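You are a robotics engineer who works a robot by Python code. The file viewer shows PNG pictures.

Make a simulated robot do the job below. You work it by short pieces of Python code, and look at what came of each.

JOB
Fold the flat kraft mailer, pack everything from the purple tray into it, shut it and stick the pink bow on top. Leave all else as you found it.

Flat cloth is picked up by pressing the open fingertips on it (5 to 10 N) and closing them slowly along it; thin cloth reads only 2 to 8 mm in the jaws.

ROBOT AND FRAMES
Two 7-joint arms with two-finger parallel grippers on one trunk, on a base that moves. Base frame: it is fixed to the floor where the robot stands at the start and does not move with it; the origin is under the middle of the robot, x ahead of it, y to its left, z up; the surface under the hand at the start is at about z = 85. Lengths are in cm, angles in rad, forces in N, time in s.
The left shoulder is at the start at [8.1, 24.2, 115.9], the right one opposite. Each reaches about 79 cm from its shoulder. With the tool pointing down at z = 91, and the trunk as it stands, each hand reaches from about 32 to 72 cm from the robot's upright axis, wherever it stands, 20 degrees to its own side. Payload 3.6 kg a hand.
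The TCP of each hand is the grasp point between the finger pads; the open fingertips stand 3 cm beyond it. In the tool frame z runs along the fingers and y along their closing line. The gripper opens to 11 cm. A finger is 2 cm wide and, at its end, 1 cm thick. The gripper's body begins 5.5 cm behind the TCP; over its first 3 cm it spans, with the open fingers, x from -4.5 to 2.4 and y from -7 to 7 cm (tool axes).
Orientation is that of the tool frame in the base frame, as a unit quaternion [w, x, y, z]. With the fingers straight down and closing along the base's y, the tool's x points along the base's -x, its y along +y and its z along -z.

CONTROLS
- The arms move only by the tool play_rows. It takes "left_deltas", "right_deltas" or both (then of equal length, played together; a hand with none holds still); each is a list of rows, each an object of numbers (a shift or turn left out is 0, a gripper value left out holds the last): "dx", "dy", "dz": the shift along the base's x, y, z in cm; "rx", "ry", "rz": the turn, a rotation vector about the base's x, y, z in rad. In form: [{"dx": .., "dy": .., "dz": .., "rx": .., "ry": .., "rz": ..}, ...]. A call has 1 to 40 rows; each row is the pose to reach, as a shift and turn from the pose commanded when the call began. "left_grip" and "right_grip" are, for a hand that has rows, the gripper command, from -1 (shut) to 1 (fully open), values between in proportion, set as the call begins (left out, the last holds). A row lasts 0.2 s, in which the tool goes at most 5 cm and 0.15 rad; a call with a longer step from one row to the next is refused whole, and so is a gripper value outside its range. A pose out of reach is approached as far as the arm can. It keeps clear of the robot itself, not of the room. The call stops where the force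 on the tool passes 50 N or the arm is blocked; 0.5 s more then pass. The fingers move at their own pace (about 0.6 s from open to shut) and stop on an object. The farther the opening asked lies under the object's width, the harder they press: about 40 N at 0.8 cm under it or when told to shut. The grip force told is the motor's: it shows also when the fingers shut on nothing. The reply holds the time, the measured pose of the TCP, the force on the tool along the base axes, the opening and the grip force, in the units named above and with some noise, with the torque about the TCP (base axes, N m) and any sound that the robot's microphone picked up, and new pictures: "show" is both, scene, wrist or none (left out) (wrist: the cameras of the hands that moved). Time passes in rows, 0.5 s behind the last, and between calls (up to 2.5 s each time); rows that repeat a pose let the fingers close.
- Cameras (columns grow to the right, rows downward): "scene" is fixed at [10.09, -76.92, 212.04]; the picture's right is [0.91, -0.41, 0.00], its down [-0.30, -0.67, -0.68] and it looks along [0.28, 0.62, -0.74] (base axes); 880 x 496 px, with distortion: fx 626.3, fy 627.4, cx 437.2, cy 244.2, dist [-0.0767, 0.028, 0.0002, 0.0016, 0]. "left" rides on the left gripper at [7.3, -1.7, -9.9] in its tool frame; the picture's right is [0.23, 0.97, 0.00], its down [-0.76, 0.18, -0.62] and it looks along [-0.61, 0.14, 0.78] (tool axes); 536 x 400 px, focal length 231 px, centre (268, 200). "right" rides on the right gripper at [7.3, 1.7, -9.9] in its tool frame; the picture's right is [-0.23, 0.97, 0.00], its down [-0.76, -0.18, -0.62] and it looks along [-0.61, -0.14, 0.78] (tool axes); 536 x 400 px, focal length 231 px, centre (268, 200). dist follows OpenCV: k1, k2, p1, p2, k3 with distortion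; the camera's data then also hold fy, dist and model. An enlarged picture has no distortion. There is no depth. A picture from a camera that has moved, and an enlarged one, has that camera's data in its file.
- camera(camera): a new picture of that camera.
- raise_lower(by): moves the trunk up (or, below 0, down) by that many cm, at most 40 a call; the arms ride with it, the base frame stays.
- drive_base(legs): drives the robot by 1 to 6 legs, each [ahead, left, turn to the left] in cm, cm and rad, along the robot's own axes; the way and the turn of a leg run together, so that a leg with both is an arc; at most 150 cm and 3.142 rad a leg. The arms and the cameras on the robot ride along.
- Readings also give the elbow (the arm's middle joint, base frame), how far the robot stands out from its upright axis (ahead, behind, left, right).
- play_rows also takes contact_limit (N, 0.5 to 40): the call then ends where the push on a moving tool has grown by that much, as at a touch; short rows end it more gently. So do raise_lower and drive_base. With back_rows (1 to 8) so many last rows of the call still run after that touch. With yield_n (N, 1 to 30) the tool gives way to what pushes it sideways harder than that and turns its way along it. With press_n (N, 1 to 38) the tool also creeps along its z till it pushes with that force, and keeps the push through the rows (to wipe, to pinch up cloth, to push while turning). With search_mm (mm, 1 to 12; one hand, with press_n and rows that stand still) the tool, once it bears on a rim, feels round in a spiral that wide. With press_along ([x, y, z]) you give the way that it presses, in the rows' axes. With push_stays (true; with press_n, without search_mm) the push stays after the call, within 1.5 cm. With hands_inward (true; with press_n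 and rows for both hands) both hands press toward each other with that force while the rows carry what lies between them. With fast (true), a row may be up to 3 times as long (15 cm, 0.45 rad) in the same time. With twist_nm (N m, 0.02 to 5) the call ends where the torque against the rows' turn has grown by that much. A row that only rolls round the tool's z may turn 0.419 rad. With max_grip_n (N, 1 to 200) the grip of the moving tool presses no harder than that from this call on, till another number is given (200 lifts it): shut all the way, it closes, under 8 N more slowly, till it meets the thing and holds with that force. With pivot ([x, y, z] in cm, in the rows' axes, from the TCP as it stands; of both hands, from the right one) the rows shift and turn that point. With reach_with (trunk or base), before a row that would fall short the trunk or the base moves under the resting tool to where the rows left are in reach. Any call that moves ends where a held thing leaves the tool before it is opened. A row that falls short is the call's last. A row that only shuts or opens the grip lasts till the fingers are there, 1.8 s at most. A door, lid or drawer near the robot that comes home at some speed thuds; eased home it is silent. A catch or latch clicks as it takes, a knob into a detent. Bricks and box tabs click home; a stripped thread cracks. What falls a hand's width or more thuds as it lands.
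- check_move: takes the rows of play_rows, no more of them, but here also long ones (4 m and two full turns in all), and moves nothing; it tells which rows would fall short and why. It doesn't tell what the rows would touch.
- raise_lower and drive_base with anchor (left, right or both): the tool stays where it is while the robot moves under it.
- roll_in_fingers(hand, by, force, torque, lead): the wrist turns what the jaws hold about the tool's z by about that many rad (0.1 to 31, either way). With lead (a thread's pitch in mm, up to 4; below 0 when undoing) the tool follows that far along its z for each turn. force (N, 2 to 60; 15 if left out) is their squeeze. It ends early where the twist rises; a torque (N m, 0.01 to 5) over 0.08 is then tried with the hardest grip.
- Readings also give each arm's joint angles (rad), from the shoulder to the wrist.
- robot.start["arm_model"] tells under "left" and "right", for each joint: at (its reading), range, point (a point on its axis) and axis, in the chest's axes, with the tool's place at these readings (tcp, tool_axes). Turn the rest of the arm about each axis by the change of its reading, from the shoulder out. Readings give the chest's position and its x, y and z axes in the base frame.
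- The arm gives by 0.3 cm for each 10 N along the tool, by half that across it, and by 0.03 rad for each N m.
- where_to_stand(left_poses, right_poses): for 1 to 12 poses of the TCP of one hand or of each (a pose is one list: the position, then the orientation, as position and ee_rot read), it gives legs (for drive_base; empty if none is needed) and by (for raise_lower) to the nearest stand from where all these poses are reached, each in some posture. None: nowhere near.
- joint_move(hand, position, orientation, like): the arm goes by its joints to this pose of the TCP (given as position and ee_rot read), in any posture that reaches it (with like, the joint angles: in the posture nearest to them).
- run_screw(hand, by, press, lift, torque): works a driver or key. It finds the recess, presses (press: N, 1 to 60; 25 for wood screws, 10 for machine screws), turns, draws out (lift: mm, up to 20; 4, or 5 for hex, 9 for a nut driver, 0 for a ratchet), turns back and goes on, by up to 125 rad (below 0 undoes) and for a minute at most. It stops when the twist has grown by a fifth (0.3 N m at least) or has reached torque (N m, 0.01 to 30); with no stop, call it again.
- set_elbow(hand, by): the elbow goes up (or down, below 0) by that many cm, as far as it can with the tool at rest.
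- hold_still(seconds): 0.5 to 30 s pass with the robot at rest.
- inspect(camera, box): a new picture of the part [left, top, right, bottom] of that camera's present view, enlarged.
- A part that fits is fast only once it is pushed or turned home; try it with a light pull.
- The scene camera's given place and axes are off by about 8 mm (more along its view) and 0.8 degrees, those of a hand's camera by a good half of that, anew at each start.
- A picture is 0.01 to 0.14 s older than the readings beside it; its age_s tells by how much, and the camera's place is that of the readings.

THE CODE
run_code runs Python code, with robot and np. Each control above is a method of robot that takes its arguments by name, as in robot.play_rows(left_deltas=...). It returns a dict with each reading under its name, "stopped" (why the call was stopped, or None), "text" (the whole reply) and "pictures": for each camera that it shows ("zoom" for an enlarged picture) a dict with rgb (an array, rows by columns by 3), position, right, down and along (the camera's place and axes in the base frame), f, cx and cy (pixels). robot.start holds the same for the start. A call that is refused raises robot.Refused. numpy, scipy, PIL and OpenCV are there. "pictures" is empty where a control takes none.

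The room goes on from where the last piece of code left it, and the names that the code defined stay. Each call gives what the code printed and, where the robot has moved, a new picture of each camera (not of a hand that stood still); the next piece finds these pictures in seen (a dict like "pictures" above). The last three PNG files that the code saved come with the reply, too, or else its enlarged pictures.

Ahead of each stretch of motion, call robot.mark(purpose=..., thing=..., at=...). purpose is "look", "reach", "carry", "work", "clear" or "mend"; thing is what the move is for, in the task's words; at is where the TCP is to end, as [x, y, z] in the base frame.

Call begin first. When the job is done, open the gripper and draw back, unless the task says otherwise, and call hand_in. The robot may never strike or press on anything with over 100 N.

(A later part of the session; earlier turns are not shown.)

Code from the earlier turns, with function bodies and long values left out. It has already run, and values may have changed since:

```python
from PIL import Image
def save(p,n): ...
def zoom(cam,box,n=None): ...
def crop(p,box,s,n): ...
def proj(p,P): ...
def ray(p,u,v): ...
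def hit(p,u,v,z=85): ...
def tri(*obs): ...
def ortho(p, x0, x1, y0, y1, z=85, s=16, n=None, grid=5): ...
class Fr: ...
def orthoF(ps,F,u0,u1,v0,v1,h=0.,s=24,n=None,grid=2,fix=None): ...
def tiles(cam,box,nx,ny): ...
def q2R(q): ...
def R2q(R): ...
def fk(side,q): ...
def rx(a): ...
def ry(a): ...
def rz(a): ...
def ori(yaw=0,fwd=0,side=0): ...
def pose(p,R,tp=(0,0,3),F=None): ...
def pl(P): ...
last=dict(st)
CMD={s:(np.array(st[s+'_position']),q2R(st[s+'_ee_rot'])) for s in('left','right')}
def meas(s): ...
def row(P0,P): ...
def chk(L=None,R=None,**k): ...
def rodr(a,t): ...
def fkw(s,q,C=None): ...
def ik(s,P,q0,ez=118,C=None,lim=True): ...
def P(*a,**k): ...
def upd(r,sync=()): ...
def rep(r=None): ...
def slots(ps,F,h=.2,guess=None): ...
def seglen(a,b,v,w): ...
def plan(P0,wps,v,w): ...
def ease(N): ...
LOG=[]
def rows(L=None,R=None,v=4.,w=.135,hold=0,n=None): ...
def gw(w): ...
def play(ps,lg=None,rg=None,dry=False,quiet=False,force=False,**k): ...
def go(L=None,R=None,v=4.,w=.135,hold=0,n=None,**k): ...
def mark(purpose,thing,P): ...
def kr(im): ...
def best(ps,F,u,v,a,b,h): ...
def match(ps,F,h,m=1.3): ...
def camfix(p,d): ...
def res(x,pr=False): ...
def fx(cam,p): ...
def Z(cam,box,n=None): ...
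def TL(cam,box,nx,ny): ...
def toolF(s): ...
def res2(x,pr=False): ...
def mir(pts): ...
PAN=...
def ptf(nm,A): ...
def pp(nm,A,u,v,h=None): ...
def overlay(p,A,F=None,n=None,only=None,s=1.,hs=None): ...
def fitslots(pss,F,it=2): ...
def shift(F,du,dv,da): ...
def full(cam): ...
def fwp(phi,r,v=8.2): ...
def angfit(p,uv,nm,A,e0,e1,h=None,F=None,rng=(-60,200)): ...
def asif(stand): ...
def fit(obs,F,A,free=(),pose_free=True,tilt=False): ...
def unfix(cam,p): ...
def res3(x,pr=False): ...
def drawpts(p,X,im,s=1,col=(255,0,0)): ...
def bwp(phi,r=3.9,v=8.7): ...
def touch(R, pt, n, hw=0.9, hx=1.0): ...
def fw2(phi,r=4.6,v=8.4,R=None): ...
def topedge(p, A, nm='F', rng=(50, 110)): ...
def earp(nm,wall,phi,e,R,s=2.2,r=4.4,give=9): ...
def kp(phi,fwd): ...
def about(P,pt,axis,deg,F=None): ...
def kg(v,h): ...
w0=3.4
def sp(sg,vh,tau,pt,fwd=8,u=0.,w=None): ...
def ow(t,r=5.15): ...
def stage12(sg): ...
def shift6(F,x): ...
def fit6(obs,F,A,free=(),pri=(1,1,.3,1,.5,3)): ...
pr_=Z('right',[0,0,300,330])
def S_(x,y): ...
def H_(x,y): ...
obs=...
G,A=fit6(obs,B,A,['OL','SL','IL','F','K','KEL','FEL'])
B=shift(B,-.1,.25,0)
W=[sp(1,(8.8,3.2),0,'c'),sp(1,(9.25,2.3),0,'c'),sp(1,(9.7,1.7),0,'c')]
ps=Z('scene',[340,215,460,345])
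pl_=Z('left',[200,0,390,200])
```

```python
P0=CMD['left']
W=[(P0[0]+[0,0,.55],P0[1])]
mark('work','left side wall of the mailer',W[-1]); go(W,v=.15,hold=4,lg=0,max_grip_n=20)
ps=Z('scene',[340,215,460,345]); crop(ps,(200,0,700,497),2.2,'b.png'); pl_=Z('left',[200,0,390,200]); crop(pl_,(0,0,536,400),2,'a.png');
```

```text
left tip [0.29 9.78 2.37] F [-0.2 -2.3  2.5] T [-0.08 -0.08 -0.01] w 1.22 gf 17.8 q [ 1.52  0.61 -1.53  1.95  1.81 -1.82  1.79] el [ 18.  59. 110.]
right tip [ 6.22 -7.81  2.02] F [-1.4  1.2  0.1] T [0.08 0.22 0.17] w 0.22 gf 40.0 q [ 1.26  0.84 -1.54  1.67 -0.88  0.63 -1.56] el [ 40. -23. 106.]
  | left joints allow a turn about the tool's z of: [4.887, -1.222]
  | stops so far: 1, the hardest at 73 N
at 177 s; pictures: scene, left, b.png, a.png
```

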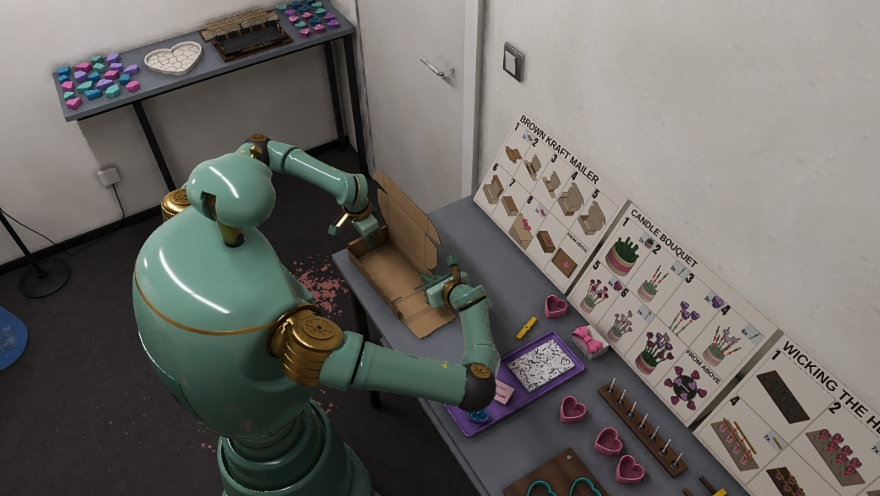

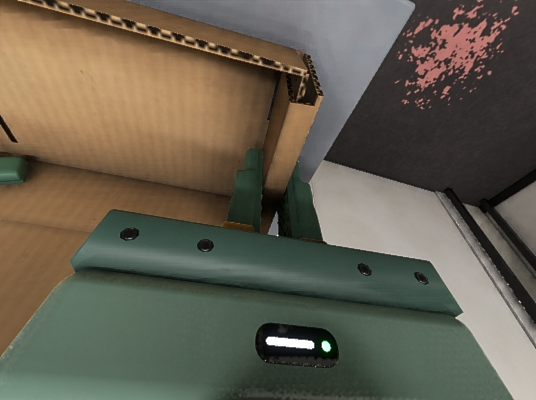

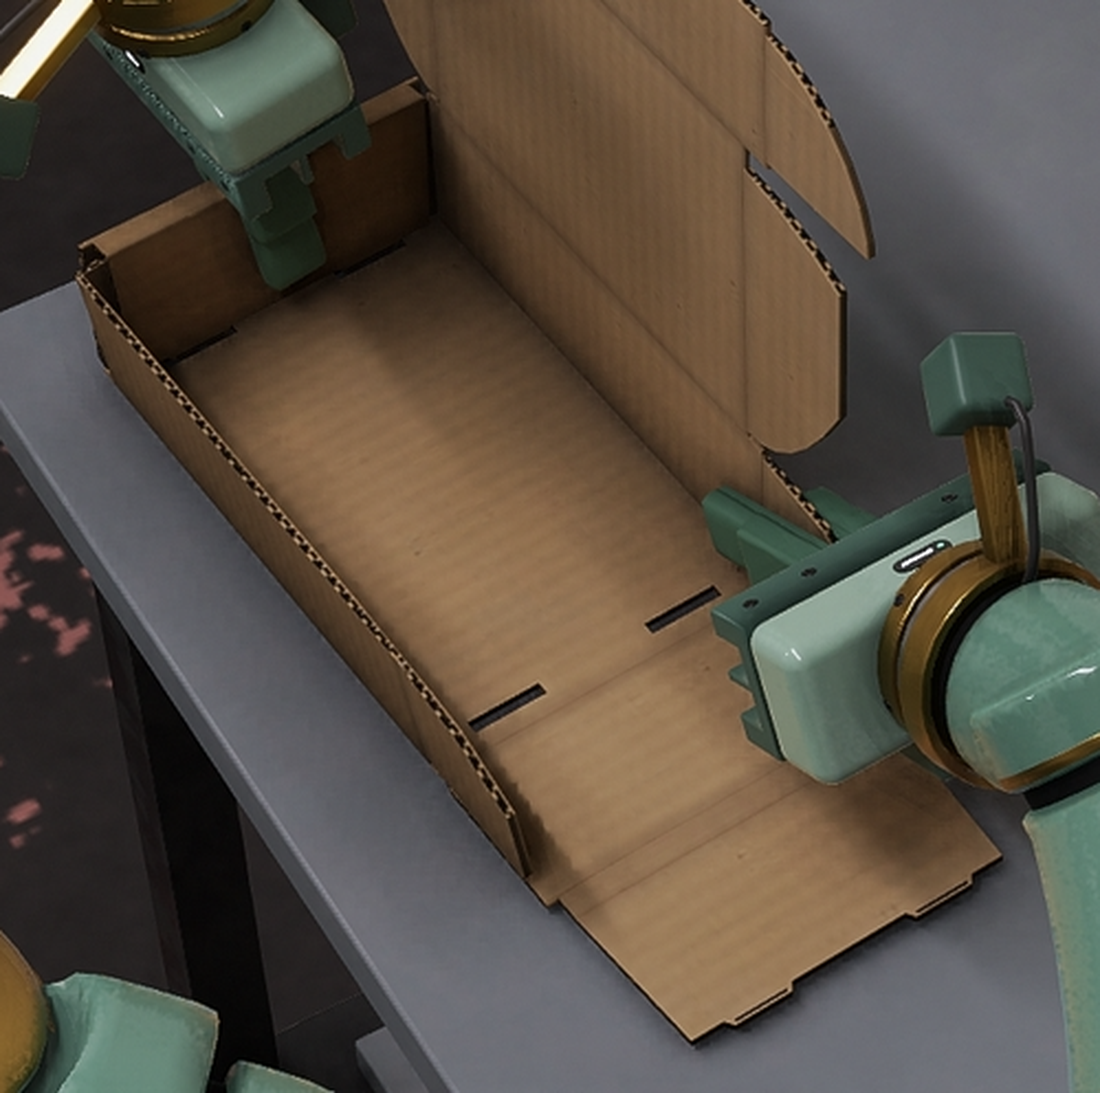

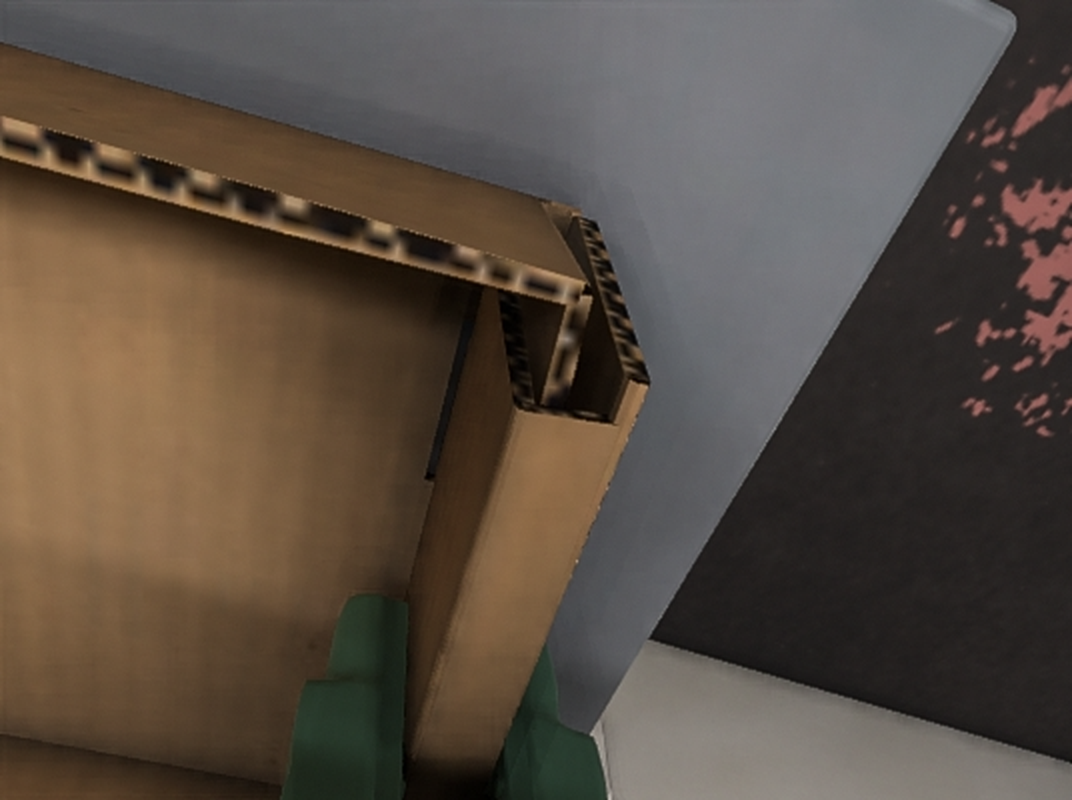

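```python
print([l for t in LOG[-3:] for l in t.split('\n') if 'sound' in l or 'click' in l])
P0=CMD['left']
play({'left':[P0]*2},lg=0,max_grip_n=9,quiet=True)
W=[(P0[0]+[0,0,-1.0],P0[1])]
mark('work','left side wall of the mailer',W[-1]); go(W,v=.2,hold=2,contact_limit=26)
pl_=Z('left',[200,0,390,200]); crop(pl_,(0,0,536,400),2,'a.png');
```

```text
[]
left tip [0.17 9.73 1.84] F [ 2.6  0.5 14.3] T [ 0.01 -0.01 -0.01] w 1.28 gf 10.3 q [ 1.51  0.61 -1.53  1.95  1.78 -1.81  1.78] el [ 18.  59. 110.]
right tip [ 6.2  -7.83  1.99] F [-0.8  1.4 -1.1] T [-0.12  0.23  0.08] w 0.22 gf 40.2 q [ 1.27  0.84 -1.55  1.67 -0.89  0.63 -1.55] el [ 40. -23. 105.]
  | left joints allow a turn about the tool's z of: [4.887, -1.222]
  | heard: click, click
  | stops so far: 1, the hardest at 73 N
at 179 s; pictures: scene, left, a.png
```

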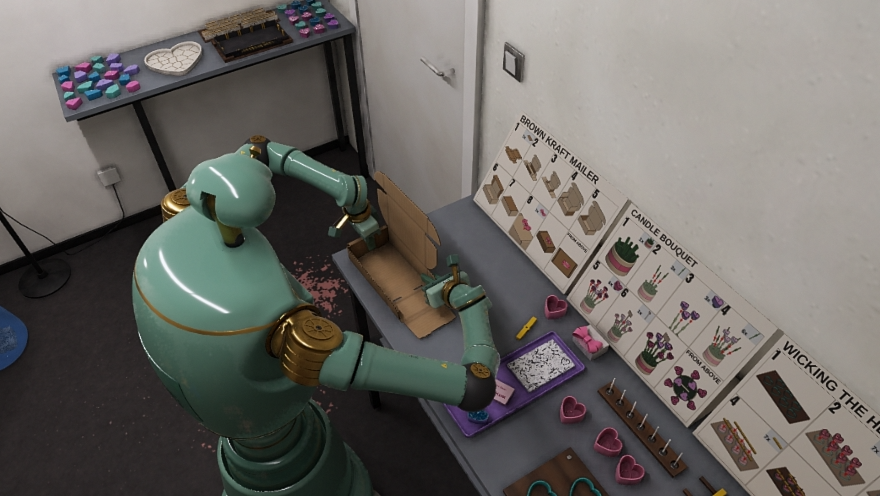

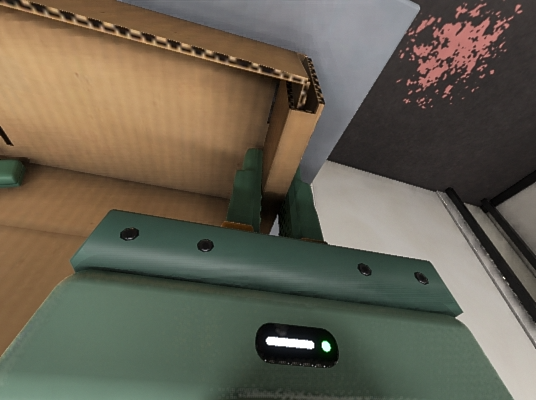

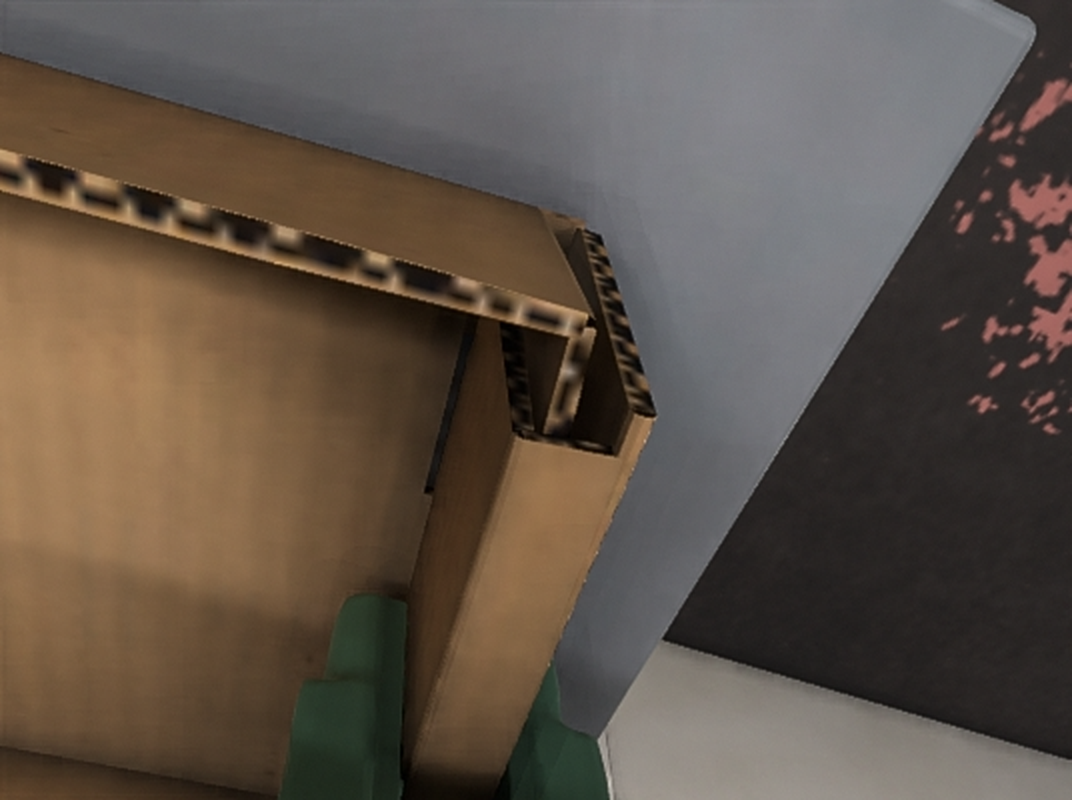

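```python
def eo(fwd,side): return ori(0,fwd,side)
WK=[earp('KER','K',87,e,eo(f,s),s=2.3,r=4.5,give=2) for e,f,s in((0,0,52),(20,3,51),(40,7,49),(60,11,47),(80,15,45),(100,19,43),(120,22,42),(135,24,41),(148,25,40),(160,25,40))]
WF=[earp('FER','F',86,e,eo(f,s),s=2.3,r=4.5,give=2) for e,f,s in((0,10,38),(20,10,38),(40,9,38),(60,8,38),(80,7,38),(100,6,38),(120,5,38),(135,4,38),(148,3,38),(160,3,38))]
print(np.round([B.l(p[0]+3*p[1][:,2]) for p in WK+WF],1).tolist())
Wr=[kg(-18.5,3),pose((8.3,-16.5,3),eo(0,52))]
print(chk(R=Wr+WK+WF))
W2=[sp(-1,(21,5),55,'Bo')]+stage12(-1)[3:]+[sp(-1,(10.45,5.2),t,'A') for t in(20,0)]
print(chk(R=Wr+W2))
def chest(): return (np.array(last['chest position']),np.array(last['chest axes']).T)
for nm,P_ in(('k0',WK[0]),('k9',WK[-1]),('f0',WF[0]),('roll',W2[0]),('roll2',W2[3]),('end',W2[-1])):
    for sd in([1.2,.9,-1.4,1.6,-.9,.8,-2.3],[1.2,.9,-1.4,1.6,2.4,-.9,.8]):
        q,e,el=ik('right',P_,np.array(sd),ez=106,C=chest(),lim=False); print(nm,q.round(2),round(e,2),el.round(0))
```

```text
[[7.5, -14.1, 2.4], [6.0, -14.2, 2.5], [4.4, -13.9, 2.5], [3.0, -12.9, 2.6], [2.1, -11.5, 2.6], [1.8, -9.6, 2.7], [2.0, -8.1, 2.7], [2.5, -7.1, 2.7], [3.1, -6.3, 2.7], [3.9, -5.7, 2.7], [-7.5, -14.1, 2.4], [-6.0, -14.2, 2.5], [-4.4, -13.9, 2.5], [-3.0, -12.9, 2.6], [-2.1, -11.3, 2.7], [-1.8, -9.8, 2.8], [-1.9, -8.4, 2.8], [-2.3, -7.3, 2.8], [-2.9, -6.5, 2.8], [-3.7, -5.8, 2.7]]
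every row is in reach
every row is in reach
k0 [ 1.22  0.93 -1.33  1.7  -1.39  0.94 -2.86] 0.0 [ 39. -26. 106.]
k0 [ 1.22  0.93 -1.33  1.7   2.25 -0.94  0.77] 0.0 [ 39. -26. 106.]
k9 [ 1.33  0.75 -1.57  2.15 -2.81  1.03 -1.49] 0.0 [ 41. -20. 106.]
k9 [ 1.33  0.75 -1.57  2.15  0.88 -1.03  2.2 ] 0.0 [ 41. -20. 106.]
f0 [ 1.06  1.11 -1.33  2.46 -2.46  1.04 -1.86] 0.0 [ 35. -31. 106.]
f0 [ 1.06  1.1  -1.33  2.46  1.24 -1.04  1.84] 0.0 [ 35. -31. 106.]
roll [ 0.51  1.26 -0.71  2.07 -1.43  0.81 -2.89] 0.0 [ 29. -35. 106.]
roll [ 0.51  1.26 -0.71  2.07  2.14 -0.81  0.68] 0.0 [ 29. -35. 106.]
roll2 [ 0.99  1.15 -1.32  2.07 -0.95  0.41 -3.03] 0.0 [ 34. -32. 106.]
roll2 [ 0.99  1.15 -1.32  2.07  2.4  -0.41  0.32] 0.0 [ 34. -32. 106.]
end [ 1.38  0.41 -1.3   1.96 -2.81  2.28 -2.39] 0.0 [ 43. -10. 106.]
end [ 1.38  0.41 -1.3   1.96  1.98 -2.28  2.4 ] 0.0 [ 43. -10. 106.]
at 179 s; pictures: scene
```

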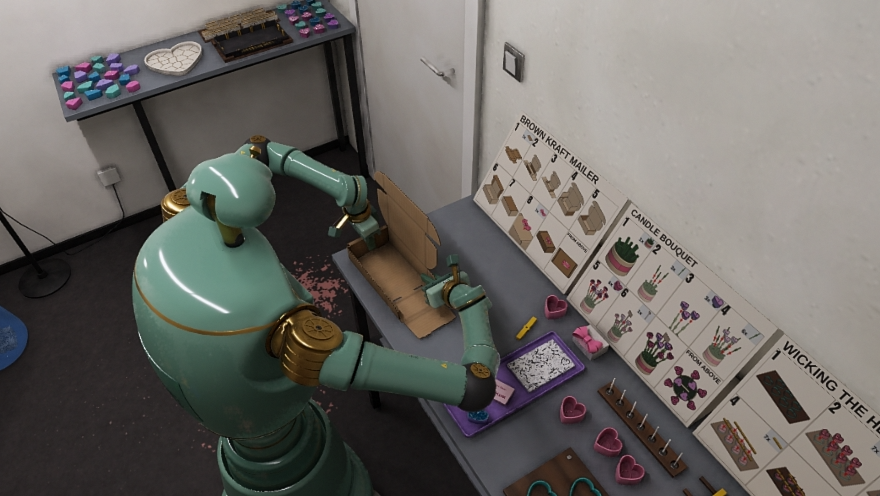

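```python
mark('work','left side wall of the mailer',CMD['left'])
play({'left':[CMD['left']]*2},lg=0,max_grip_n=35,quiet=True)
W=[kg(-14,2.5),kg(-18.3,3.4),pose((8.0,-18.5,3.6),ry(1.5)@ori(-45,0,58)),pose((8.6,-17.2,3.0),eo(0,52))]
mark('clear','back wall of the mailer',W[-1])
play({'right':[CMD['right']]*1},rg=2.2,quiet=True)
go(R=W,v=3)
A={'F':87,'K':86,'OL':90,'SL':90,'IL':90,'FEL':90,'KEL':90}
ps=Z('scene',[330,160,490,345]); overlay(ps,A,n='b.png',s=1.6); pr_=full('right'); overlay(pr_,A,n='a.png',s=2);
```

```text
left tip [0.16 9.69 1.81] F [ 0.4  0.1 14.1] T [ 0.03  0.09 -0.03] w 1.17 gf 40.3 q [ 1.51  0.61 -1.54  1.95  1.79 -1.81  1.79] el [ 18.  59. 110.]
right tip [  8.66 -17.11   3.1 ] F [-0.2 -0.3 -1. ] T [ 0.02 -0.01 -0.03] w 2.25 gf 0.0 q [ 1.28  0.98 -1.39  1.65 -1.27  0.98 -3.  ] el [ 38. -27. 108.]
  | right joints allow a turn about the tool's z of: [6.283, 0.0]
  | stops so far: 1, the hardest at 73 N
at 184 s; pictures: scene, right, b.png, a.png
```

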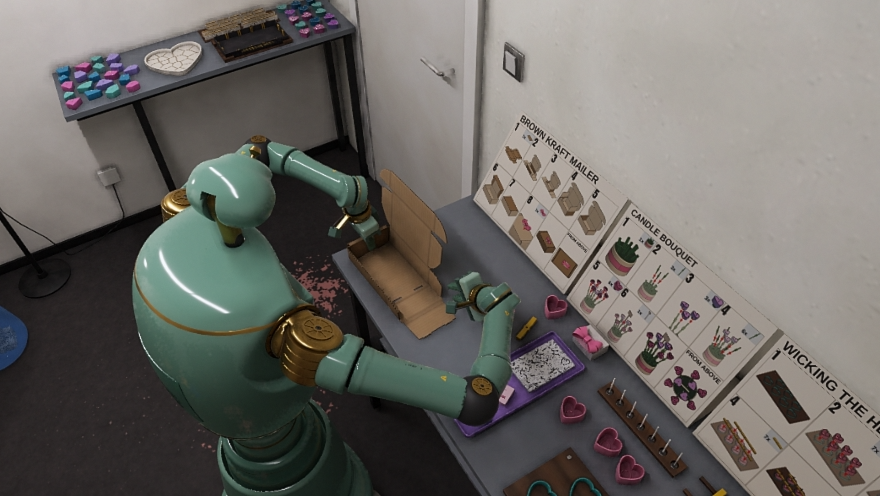

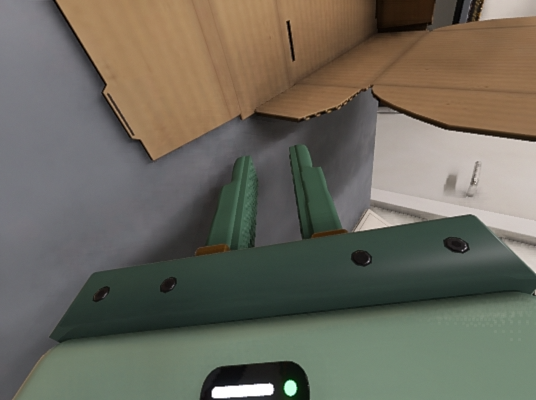

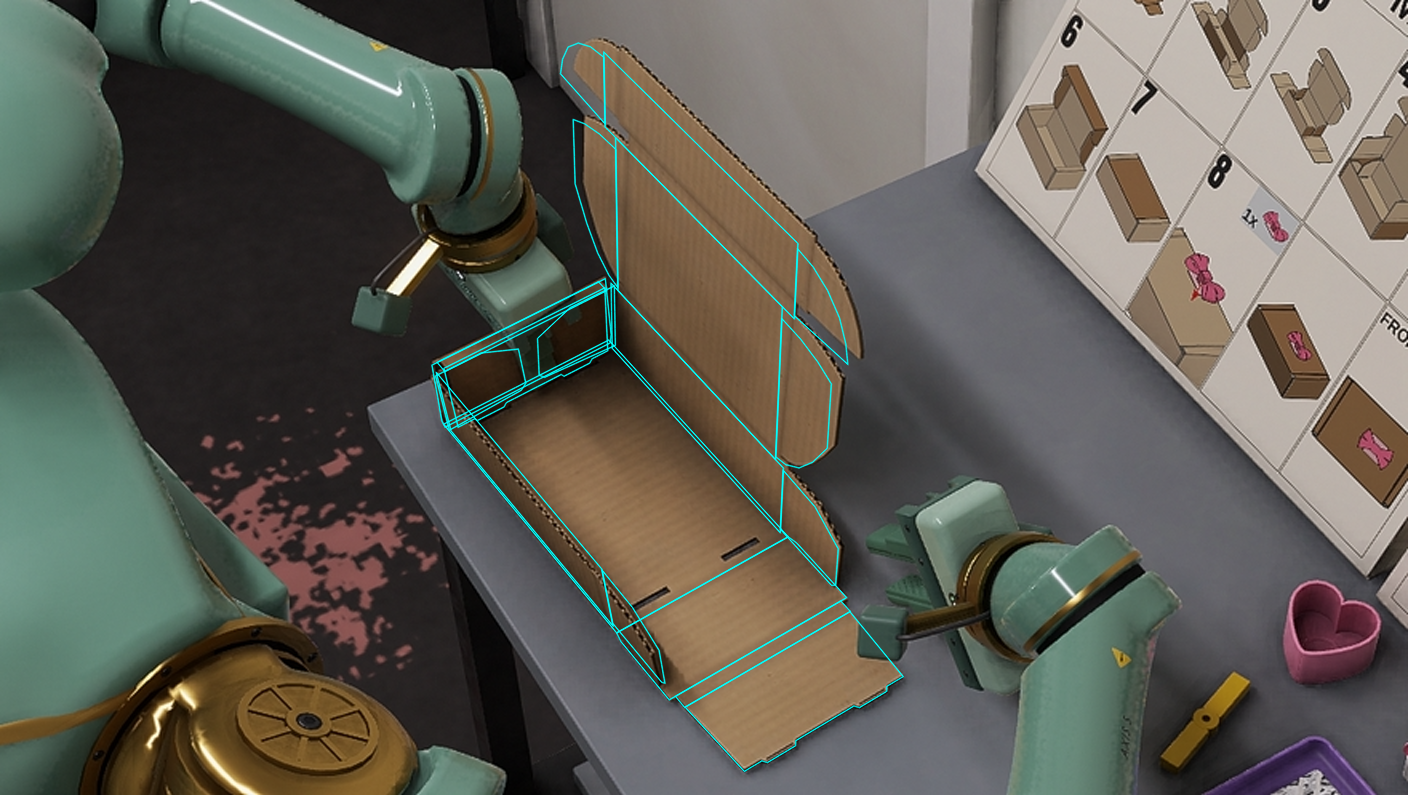

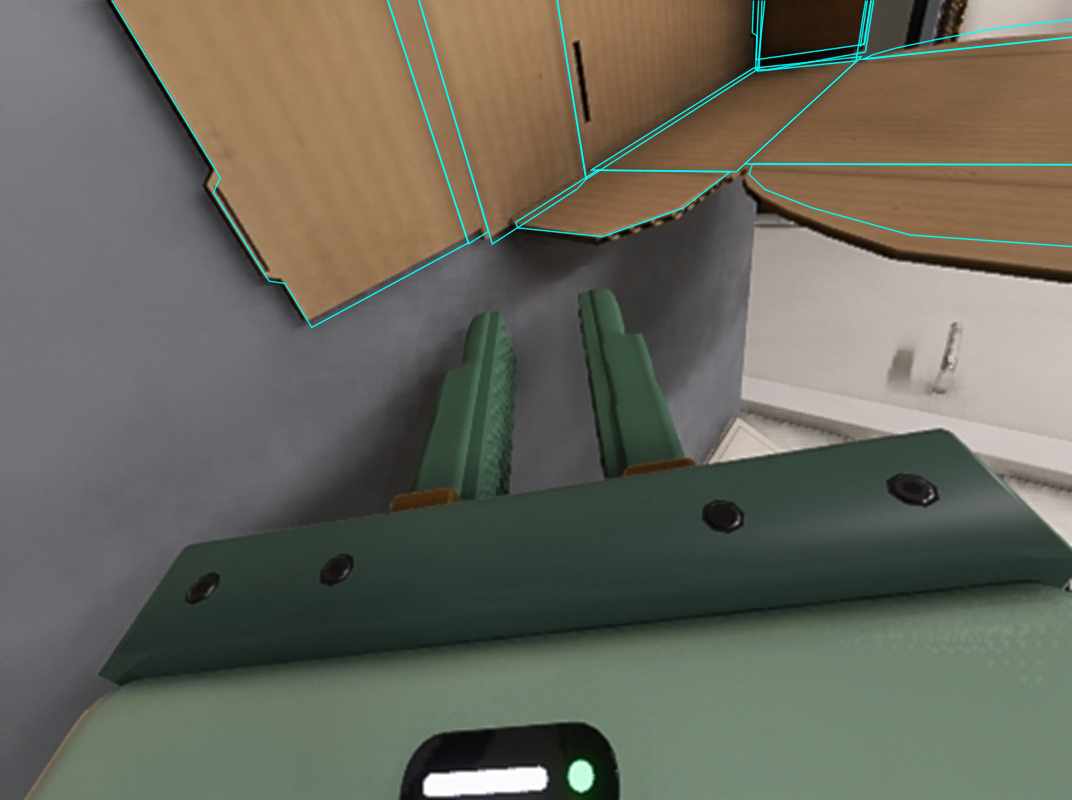

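```python
import inspect as _i
print(A); print(B.__dict__)
print([pl(p) for p in WK]); print([pl(p) for p in WF])
full('scene')
```

```text
{'F': 87, 'K': 86, 'OL': 90, 'SL': 90, 'IL': 90, 'FEL': 90, 'KEL': 90}
{'o': array([40.40706757, 27.47807502, 85.        ]), 'a': np.float64(0.2020317807580188), 'R': array([[ 0.9796609, -0.2006602,  0.       ],
       [ 0.2006602,  0.9796609,  0.       ],
       [ 0.       ,  0.       ,  1.       ]])}
[[51.04478029242544, 12.891939489220107, 89.23177516843059, -0.04420717888438667, -0.09063814869204112, 0.894212202815701, 0.436136432406483], [49.43368541745756, 12.414997928727786, 89.3450497425511, -0.019893177776482595, -0.07977726494126841, 0.8988128574187862, 0.4305523160025044], [47.6030320801829, 12.487316939208633, 89.45543390280045, 0.013527217956635763, -0.06640577978386179, 0.9061869038163886, 0.4174117656910481], [45.83919059375775, 13.185954183921213, 89.57028847104155, 0.04742184087582062, -0.054030834934727, 0.9120387785222153, 0.4037537669866502], [44.37885982666022, 14.509821996796449, 89.69261112141095, 0.08171449294782136, -0.042675233238222865, 0.916343372003188, 0.38963622867512054], [43.48508729240518, 16.319378835695254, 89.78796612723966, 0.11632772433245256, -0.032358627977082374, 0.9190795255594391, 0.37511812198894096], [43.261936677994505, 17.866791138463636, 89.81626328534044, 0.1417521087024052, -0.024385178759909816, 0.918651895415556, 0.3679543419837236], [43.41279854098771, 18.999575977913572, 89.81289507187948, 0.15920770460683664, -0.019952777335797898, 0.9188757484570598, 0.36044715613788453], [43.812890416120894, 19.947308352011294, 89.79494753346412, 0.1686767171622441, -0.01886694472046593, 0.9202065313854042, 0.3527210556231743], [44.431465154570326, 20.703003457328787, 89.74086451257784, 0.1686767171622441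, -0.01886694472046593, 0.9202065313854042, 0.3527210556231743]]
[[35.70793315643575, 10.306976544534276, 89.69015971777925, 0.04928056081539201, -0.0667567253639831, 0.9399803665093883, 0.3309862180231591], [37.22633488291866, 10.435612328730352, 89.79131510261888, 0.04928056081539201, -0.0667567253639831, 0.9399803665093883, 0.3309862180231591], [38.764709877196594, 11.133815258786342, 89.86895596413717, 0.04107591232652154, -0.06964254645348691, 0.9403746235006278, 0.33039106014853126], [39.986408522276655, 12.40732864732367, 89.96038374378664, 0.03286813574789552, -0.0725230639934462, 0.9406972673234794, 0.329770741715512], [40.64344282143477, 14.140343273250517, 90.06352061658127, 0.024657856133478144, -0.07539805862129793, 0.9409482734073666, 0.32912530996375194], [40.71987840634111, 15.622841092279078, 90.1445776161032, 0.016445698727849435, -0.07826731139507022, 0.9411276226372045, 0.3284548140453776], [40.38060192233122, 16.996156553211076, 90.19196868283477, 0.008232288918590475, -0.08113060381005553, 0.9412353013548549, 0.3277593050212492], [39.80144573870112, 17.987870697547006, 90.1883727708002, 1.825218865776543e-05, -0.08398771781545081, 0.9412713013601663, 0.32703883585707166], [39.065307128924275, 18.731316673892355, 90.14910903476674, -0.008195785931249765, -0.08683843583096279, 0.9412356199115994, 0.3262934614193613], [38.165661870490176, 19.244601377561285, 90.08029901678702, -0.008195785931249765, -0.08683843583096279, 0.9412356199115994, 0.3262934614193613]]
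at 184 s; pictures: none, as the robot has not moved
```

```python
print(PAN)
p=full('scene'); save(p,'s.png') if False else Image.fromarray(p['rgb']).save('s.png')
c=proj(p,B.w(np.array([0,-5,3.])));print(c)
z=Z('scene',[int(c[0]-110),int(c[1]-80),int(c[0]+110),int(c[1]+60)],'z.png')
p=full('left'); Image.fromarray(p['rgb']).save('l.png')
```

```text
{'base': (None, None, None, [(-6.19, -10.2), (-6.19, 10.2), (6.19, 10.2), (6.19, -10.2)]), 'F': ('base', (-6.19, 0), (-1, 0), [(-6.19, -9.56), (-6.19, 9.56), (-11.85, 9.56), (-11.85, -9.56)]), 'K': ('base', (6.19, 0), (1, 0), [(6.19, -9.56), (6.19, 9.56), (12, 9.56), (12, -9.56)]), 'lid': ('K', (12, 0), (1, 0), [(12, -8.75), (12, 8.75), (24.63, 8.75), (24.63, -8.75)]), 'T': ('lid', (24.63, 0), (1, 0), [(24.63, -9.92), (24.63, 9.92), (30.35, 9.92), (30.35, -9.92)]), 'FEL': ('F', (0, 9.56), (0, 1), [(-6.5, 9.56), (-6.5, 14.9), (-6.9, 15.3), (-10.2, 15.3), (-11.6, 12.8), (-11.75, 9.56)]), 'KEL': ('K', (0, 9.56), (0, 1), [(6.5, 9.56), (6.5, 14.9), (6.9, 15.3), (10.2, 15.3), (11.6, 12.85), (11.8, 9.56)]), 'WL': ('lid', (0, 8.75), (0, 1), [(12.25, 8.75), (12.5, 9.8), (13.4, 11.1), (15, 12.35), (17.35, 13.65), (22.6, 13.65), (23.2, 12.3), (23.6, 10.6), (23.7, 8.75)]), 'CL': ('T', (0, 9.92), (0, 1), [(24.87, 9.92), (25.27, 15.0), (26.6, 14.7), (28, 14), (29.1, 12.8), (29.75, 11.4), (29.95, 9.92)]), 'OL': ('base', (0, 10.2), (0, 1), [(-6.19, 10.2), (-6.33, 10.9), (-6.33, 16.08), (6.33, 16.08), (6.33, 10.9), (6.19, 10.2)]), 'SL': ('OL', (0, 16.08), (0, 1), [(-5.9, 16.08), (-5.9, 17.05), (5.9, 17.05), (5.9, 16.08)]), 'IL': ('SL', (0, 17.05), (0, 1), [(-5.87, 17.05), (-5.6, 22.72), (-4.4, 22.72), (-4.2, 23), (-2.25, 23), (-2.05, 22.72), (2.05, 22.72), (2.25, 23), (4.2, 23), (4.4, 22.72), (5.6, 22.72), (5.87, 17.05)]), 'FER': ('F', (0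, -9.56), (0, -1), [(-6.5, -9.56), (-6.5, -14.9), (-6.9, -15.3), (-10.2, -15.3), (-11.6, -12.8), (-11.75, -9.56)]), 'KER': ('K', (0, -9.56), (0, -1), [(6.5, -9.56), (6.5, -14.9), (6.9, -15.3), (10.2, -15.3), (11.6, -12.85), (11.8, -9.56)]), 'WR': ('lid', (0, -8.75), (0, -1), [(12.25, -8.75), (12.5, -9.8), (13.4, -11.1), (15, -12.35), (17.35, -13.65), (22.6, -13.65), (23.2, -12.3), (23.6, -10.6), (23.7, -8.75)]), 'CR': ('T', (0, -9.92), (0, -1), [(24.87, -9.92), (25.27, -15.0), (26.6, -14.7), (28, -14), (29.1, -12.8), (29.75, -11.4), (29.95, -9.92)]), 'OR': ('base', (0, -10.2), (0, -1), [(-6.19, -10.2), (-6.33, -10.9), (-6.33, -16.08), (6.33, -16.08), (6.33, -10.9), (6.19, -10.2)]), 'SR': ('OR', (0, -16.08), (0, -1), [(-5.9, -16.08), (-5.9, -17.05), (5.9, -17.05), (5.9, -16.08)]), 'IR': ('SR', (0, -17.05), (0, -1), [(-5.87, -17.05), (-5.6, -22.72), (-4.4, -22.72), (-4.2, -23), (-2.25, -23), (-2.05, -22.72), (2.05, -22.72), (2.25, -23), (4.2, -23), (4.4, -22.72), (5.6, -22.72), (5.87, -17.05)])}
[398.13949678 276.76093479]
at 184 s; pictures: s.png, z.png, l.png
```

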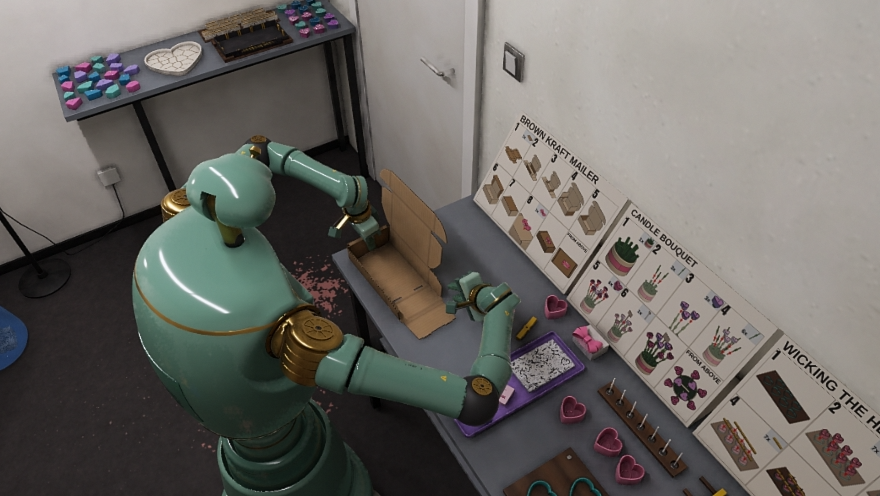

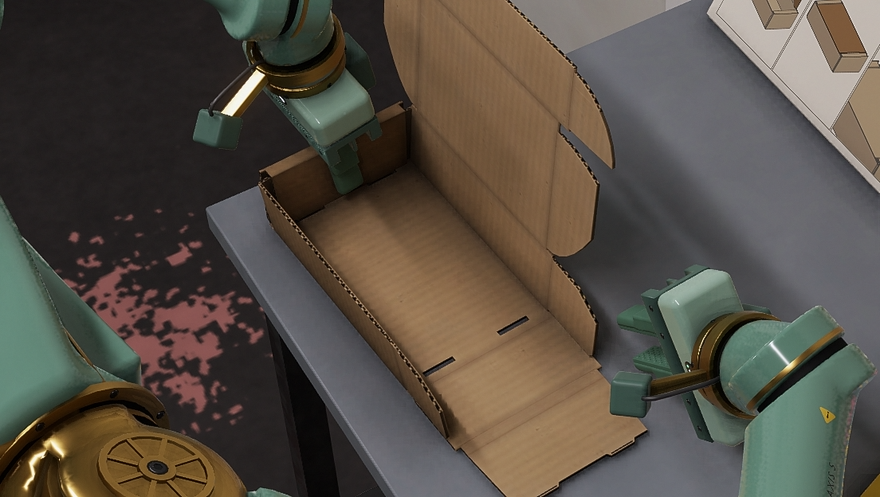

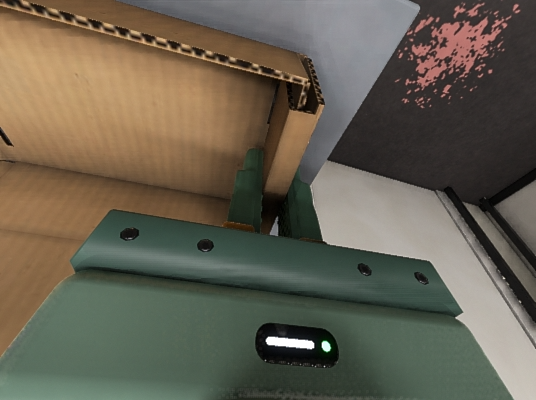

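```python
def tipb(P): return B.l(P[0]+3*P[1][:,2]).round(2)
for P in WK: print(tipb(P), (P[1][:,2]@B.R).round(2))
print()
for P in WF: print(tipb(P), (P[1][:,2]@B.R).round(2))
print(tipb(CMD['right']),tipb(meas('right')))
print(chk(R=WK))
mark('work','back right ear of the mailer',WK[-1])
r=go(R=WK,v=1.0,hold=6,rg=0,contact_limit=10)
p=full('scene'); c=proj(p,B.w(np.array([0,-5,3.])))
z=Z('scene',[int(c[0]-110),int(c[1]-80),int(c[0]+110),int(c[1]+60)],'z.png')
```

```text
[  7.49 -14.06   2.38] [-0.    0.79 -0.62]
[  5.98 -14.24   2.46] [ 0.05  0.78 -0.63]
[  4.41 -13.88   2.5 ] [ 0.12  0.75 -0.65]
[  3.03 -12.94   2.56] [ 0.19  0.72 -0.67]
[  2.07 -11.45   2.64] [ 0.26  0.68 -0.68]
[ 1.75 -9.61  2.71] [ 0.33  0.64 -0.69]
[ 1.99 -8.13  2.75] [ 0.37  0.62 -0.69]
[ 2.46 -7.11  2.74] [ 0.41  0.6  -0.69]
[ 3.09 -6.31  2.71] [ 0.42  0.58 -0.69]
[ 3.85 -5.7   2.66] [ 0.42  0.58 -0.69]

[ -7.53 -14.06   2.36] [ 0.17  0.61 -0.78]
[ -6.01 -14.24   2.46] [ 0.17  0.61 -0.78]
[ -4.42 -13.86   2.53] [ 0.16  0.61 -0.78]
[ -3.02 -12.85   2.62] [ 0.14  0.61 -0.78]
[ -2.08 -11.28   2.72] [ 0.12  0.61 -0.78]
[-1.76 -9.84  2.79] [ 0.1   0.61 -0.78]
[-1.87 -8.42  2.84] [ 0.09  0.61 -0.79]
[-2.29 -7.33  2.83] [ 0.07  0.61 -0.79]
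[-2.91 -6.46  2.79] [ 0.05  0.61 -0.79]
[-3.69 -5.77  2.72] [ 0.05  0.61 -0.79]
[  8.6 -17.2   3. ] [  8.66 -17.11   3.1 ]
every row is in reach
left tip [0.19 9.68 1.71] F [-0.7  0.7 13.7] T [-0.   -0.37 -0.01] w 1.17 gf 40.0 q [ 1.51  0.6  -1.54  1.95  1.78 -1.81  1.78] el [ 18.  59. 110.]
right tip [ 3.94 -5.67  2.61] F [-0.6 -0.4  0.5] T [-0.   -0.02 -0.05] w 0.01 gf 27.8 q [ 1.31  0.75 -1.55  2.15 -2.81  1.03 -1.5 ] el [ 41. -20. 106.]
  | right joints allow a turn about the tool's z of: [4.887, -1.92]
  | stops so far: 1, the hardest at 73 N
at 193 s; pictures: scene, right, z.png
```

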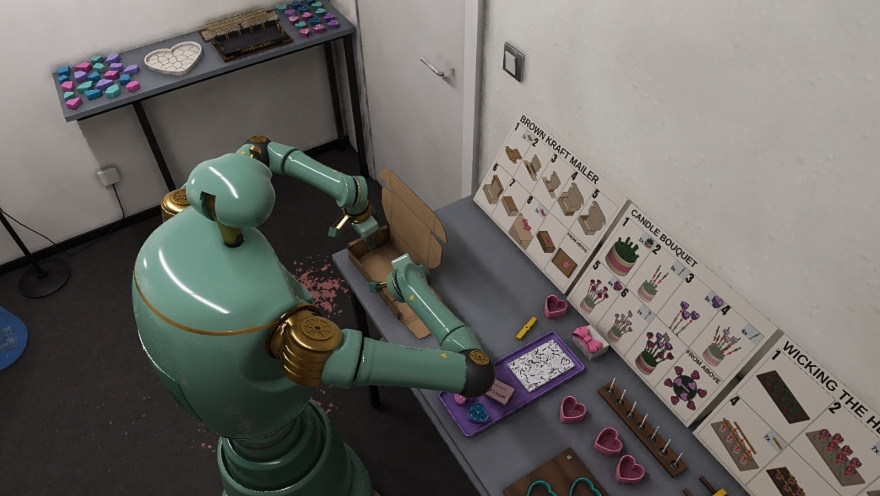

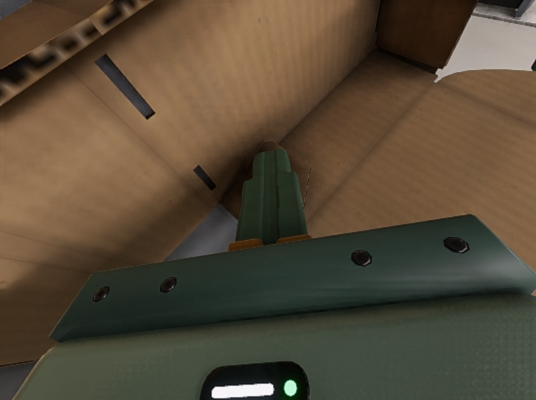

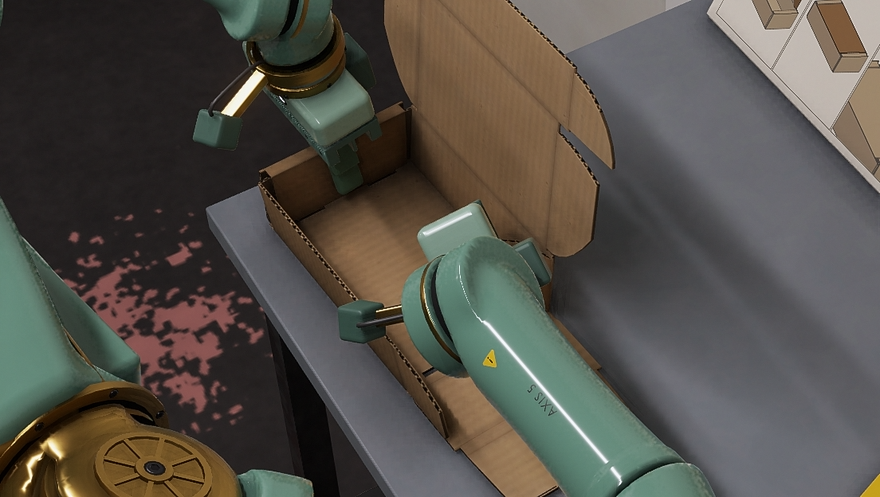

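```python
RF=ori(0,10,38)
W=[WK[8],WK[7],WK[6],pose((1.0,-10.2,2.8),ori(0,16,44)),pose((-1.5,-14,2.8),ori(0,12,40)),pose((-4.2,-16.8,2.6),RF),pose((-7.0,-17.0,2.5),RF),pose((-8.3,-15.6,2.4),RF),pose((-8.0,-14.1,2.4),RF)]
print(chk(R=W+WF))
mark('reach','front right ear of the mailer',W[-1])
r=go(R=W,v=2.2,contact_limit=None) if False else go(R=W,v=2.2)
p=full('scene'); c=proj(p,B.w(np.array([0,-5,3.])))
z=Z('scene',[int(c[0]-110),int(c[1]-80),int(c[0]+110),int(c[1]+60)],'z.png')
```

```text
every row is in reach
left tip [0.19 9.68 1.71] F [ 0.2  0.5 13.4] T [-0.   -0.02 -0.04] w 1.17 gf 39.9 q [ 1.51  0.61 -1.54  1.95  1.79 -1.81  1.79] el [ 18.  59. 110.]
right tip [ -8.04 -13.85   2.32] F [ 0.5 -0.4 -0.6] T [-0.01  0.    0.  ] w 0.01 gf 28.4 q [ 1.35  1.12 -1.67  2.48 -2.49  0.91 -1.68] el [ 37. -30. 109.]
  | right joints allow a turn about the tool's z of: [5.585, -2.094]
  | stops so far: 1, the hardest at 73 N
at 196 s; pictures: scene, right, z.png
```

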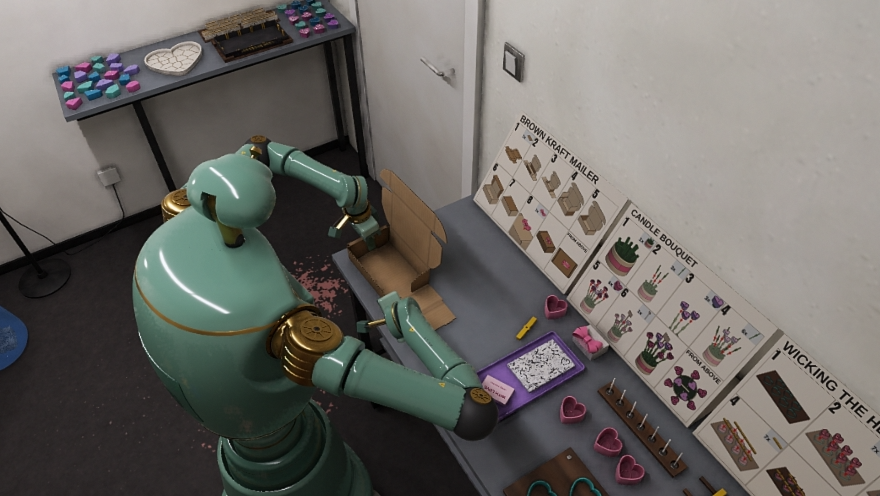

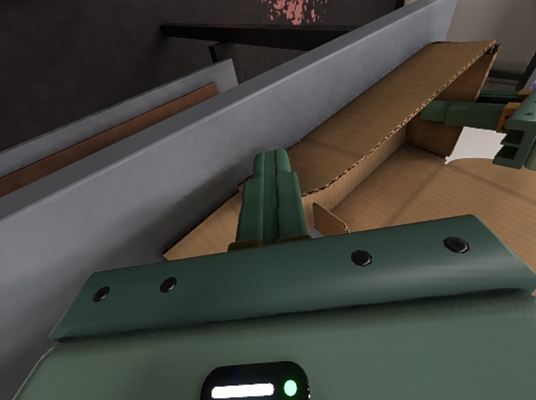

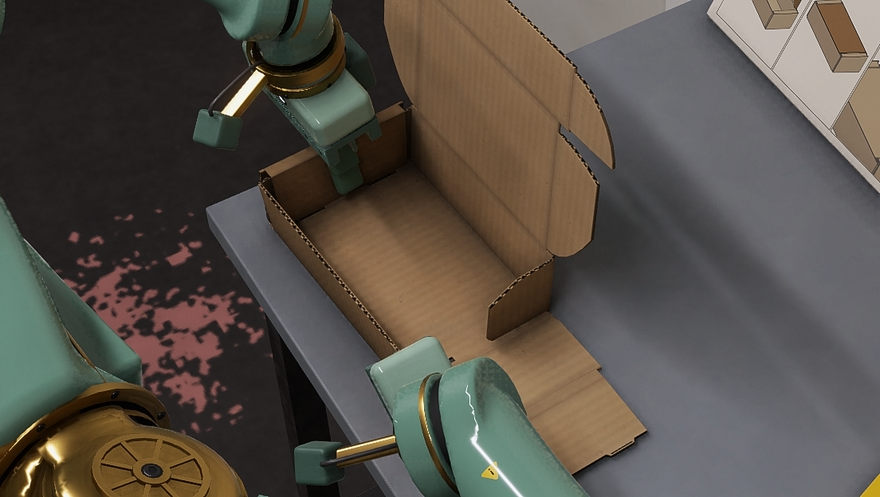

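```python
mark('work','front right ear of the mailer',WF[-1])
r=go(R=WF[1:],v=1.0,hold=6,contact_limit=10)
p=full('scene'); c=proj(p,B.w(np.array([0,-5,3.])))
z=Z('scene',[int(c[0]-110),int(c[1]-80),int(c[0]+110),int(c[1]+60)],'z.png')
```

```text
left tip [0.19 9.68 1.71] F [-0.8 -0.6 13.7] T [ 0.05 -0.38  0.07] w 1.17 gf 40.3 q [ 1.51  0.61 -1.54  1.95  1.79 -1.81  1.79] el [ 18.  59. 110.]
right tip [-3.65 -5.64  2.55] F [-0.1  0.4  1. ] T [ 0.    0.02 -0.02] w 0.01 gf 27.8 q [ 1.45  0.78 -1.63  2.17 -2.2   0.95 -1.8 ] el [ 42. -21. 109.]
  | right joints allow a turn about the tool's z of: [5.585, -2.618]
  | stops so far: 1, the hardest at 73 N
at 202 s; pictures: scene, right, z.png
```

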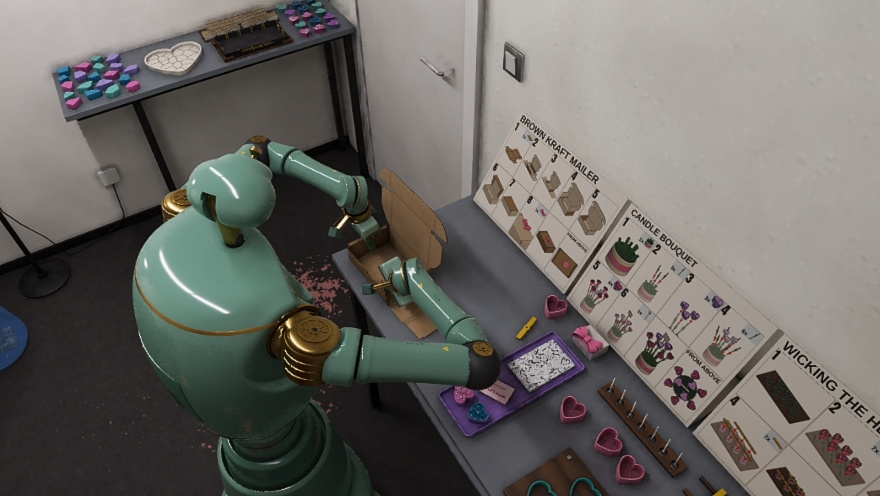

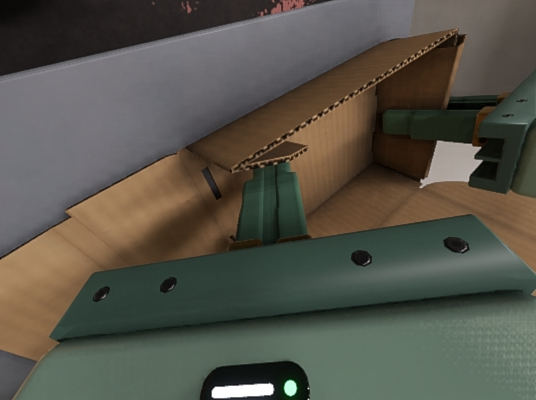

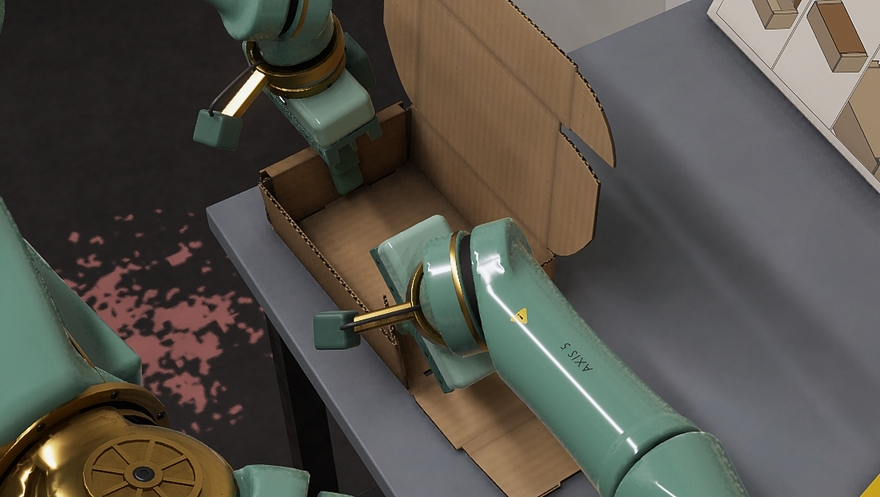

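```python
p=full('scene')
zt=Z('scene',[430,300,620,450],'t.png')
for uv in [(439,397),(555,331),(585,369),(469,437)]:
    X=hit(p,*uv,87.); print(X.round(1),B.l(X).round(1))
print(w0)
S=stage12(-1)
for P in S: 
    R=P[1]; c=[B.l(P[0]+R@np.array([x,y,-5.5])) for x in(-4.5,2.4) for y in(-7,7)]
    c=min(c,key=lambda q:q[2]); print(tipb(P),c.round(1),B.l(P[0]-19*R[:,2]).round(1))
W=[WF[8],WF[7],WF[6],WF[5],pose((-1.2,-13,3.2),ori(0,9,42)),pose((0,-20,4.5),ori(0,8,52)),sp(-1,(25,1.0),58,'Bo'),sp(-1,(21.2,.8),60,'Bo')]
print(chk(R=W+S))
```

```text
[ 37.1 -13.   87. ] [-11.3 -39.    2. ]
[69.9 -8.3 87. ] [ 21.8 -41.    2. ]
[ 70.7 -20.4  87. ] [ 20.1 -53.    2. ]
[ 39.1 -24.4  87. ] [-11.7 -50.5   2. ]
3.4
[  0.   -22.34  -1.74] [ -3.6 -32.7  -4.5] [ -3.1 -41.9   7.8]
[  0.   -21.85   0.29] [ -3.6 -32.1  -2.6] [ -3.1 -41.6   9.5]
[  0.   -20.09   3.01] [ -3.6 -30.3  -0.3] [ -3.1 -40.1  11.5]
[ -0.   -17.61   4.84] [ -3.6 -27.7   1.2] [ -3.1 -38.   12.7]
[ -0.   -15.39   5.54] [ -3.6 -25.4   1.7] [ -3.1 -35.9  13. ]
[ -0.   -13.04   5.6 ] [ -3.6 -23.    1.8] [ -3.1 -33.5  13. ]
[  0.   -12.19   6.08] [ -3.6 -22.5   3.1] [ -3.1 -31.9  15.3]
[  0.   -11.2    6.38] [ -3.6 -21.8   4.7] [ -3.1 -29.7  17.9]
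[ -0.   -10.15   6.5 ] [ -3.6 -20.8   6.3] [ -3.1 -26.8  20.5]
[-0.   -9.22  6.43] [ -3.6 -19.8   7.8] [ -3.1 -23.8  22.6]
right hand would fall short: row 7, 8, 9, 10, 11 (row 7: joint 7 at its end (1 is at the shoulder); short by 2.3 cm and 0.052 rad; another posture of the arm reaches the last pose; with reach_with the robot looks for a place from which the rows are in reach)
at 202 s; pictures: scene, t.png
```

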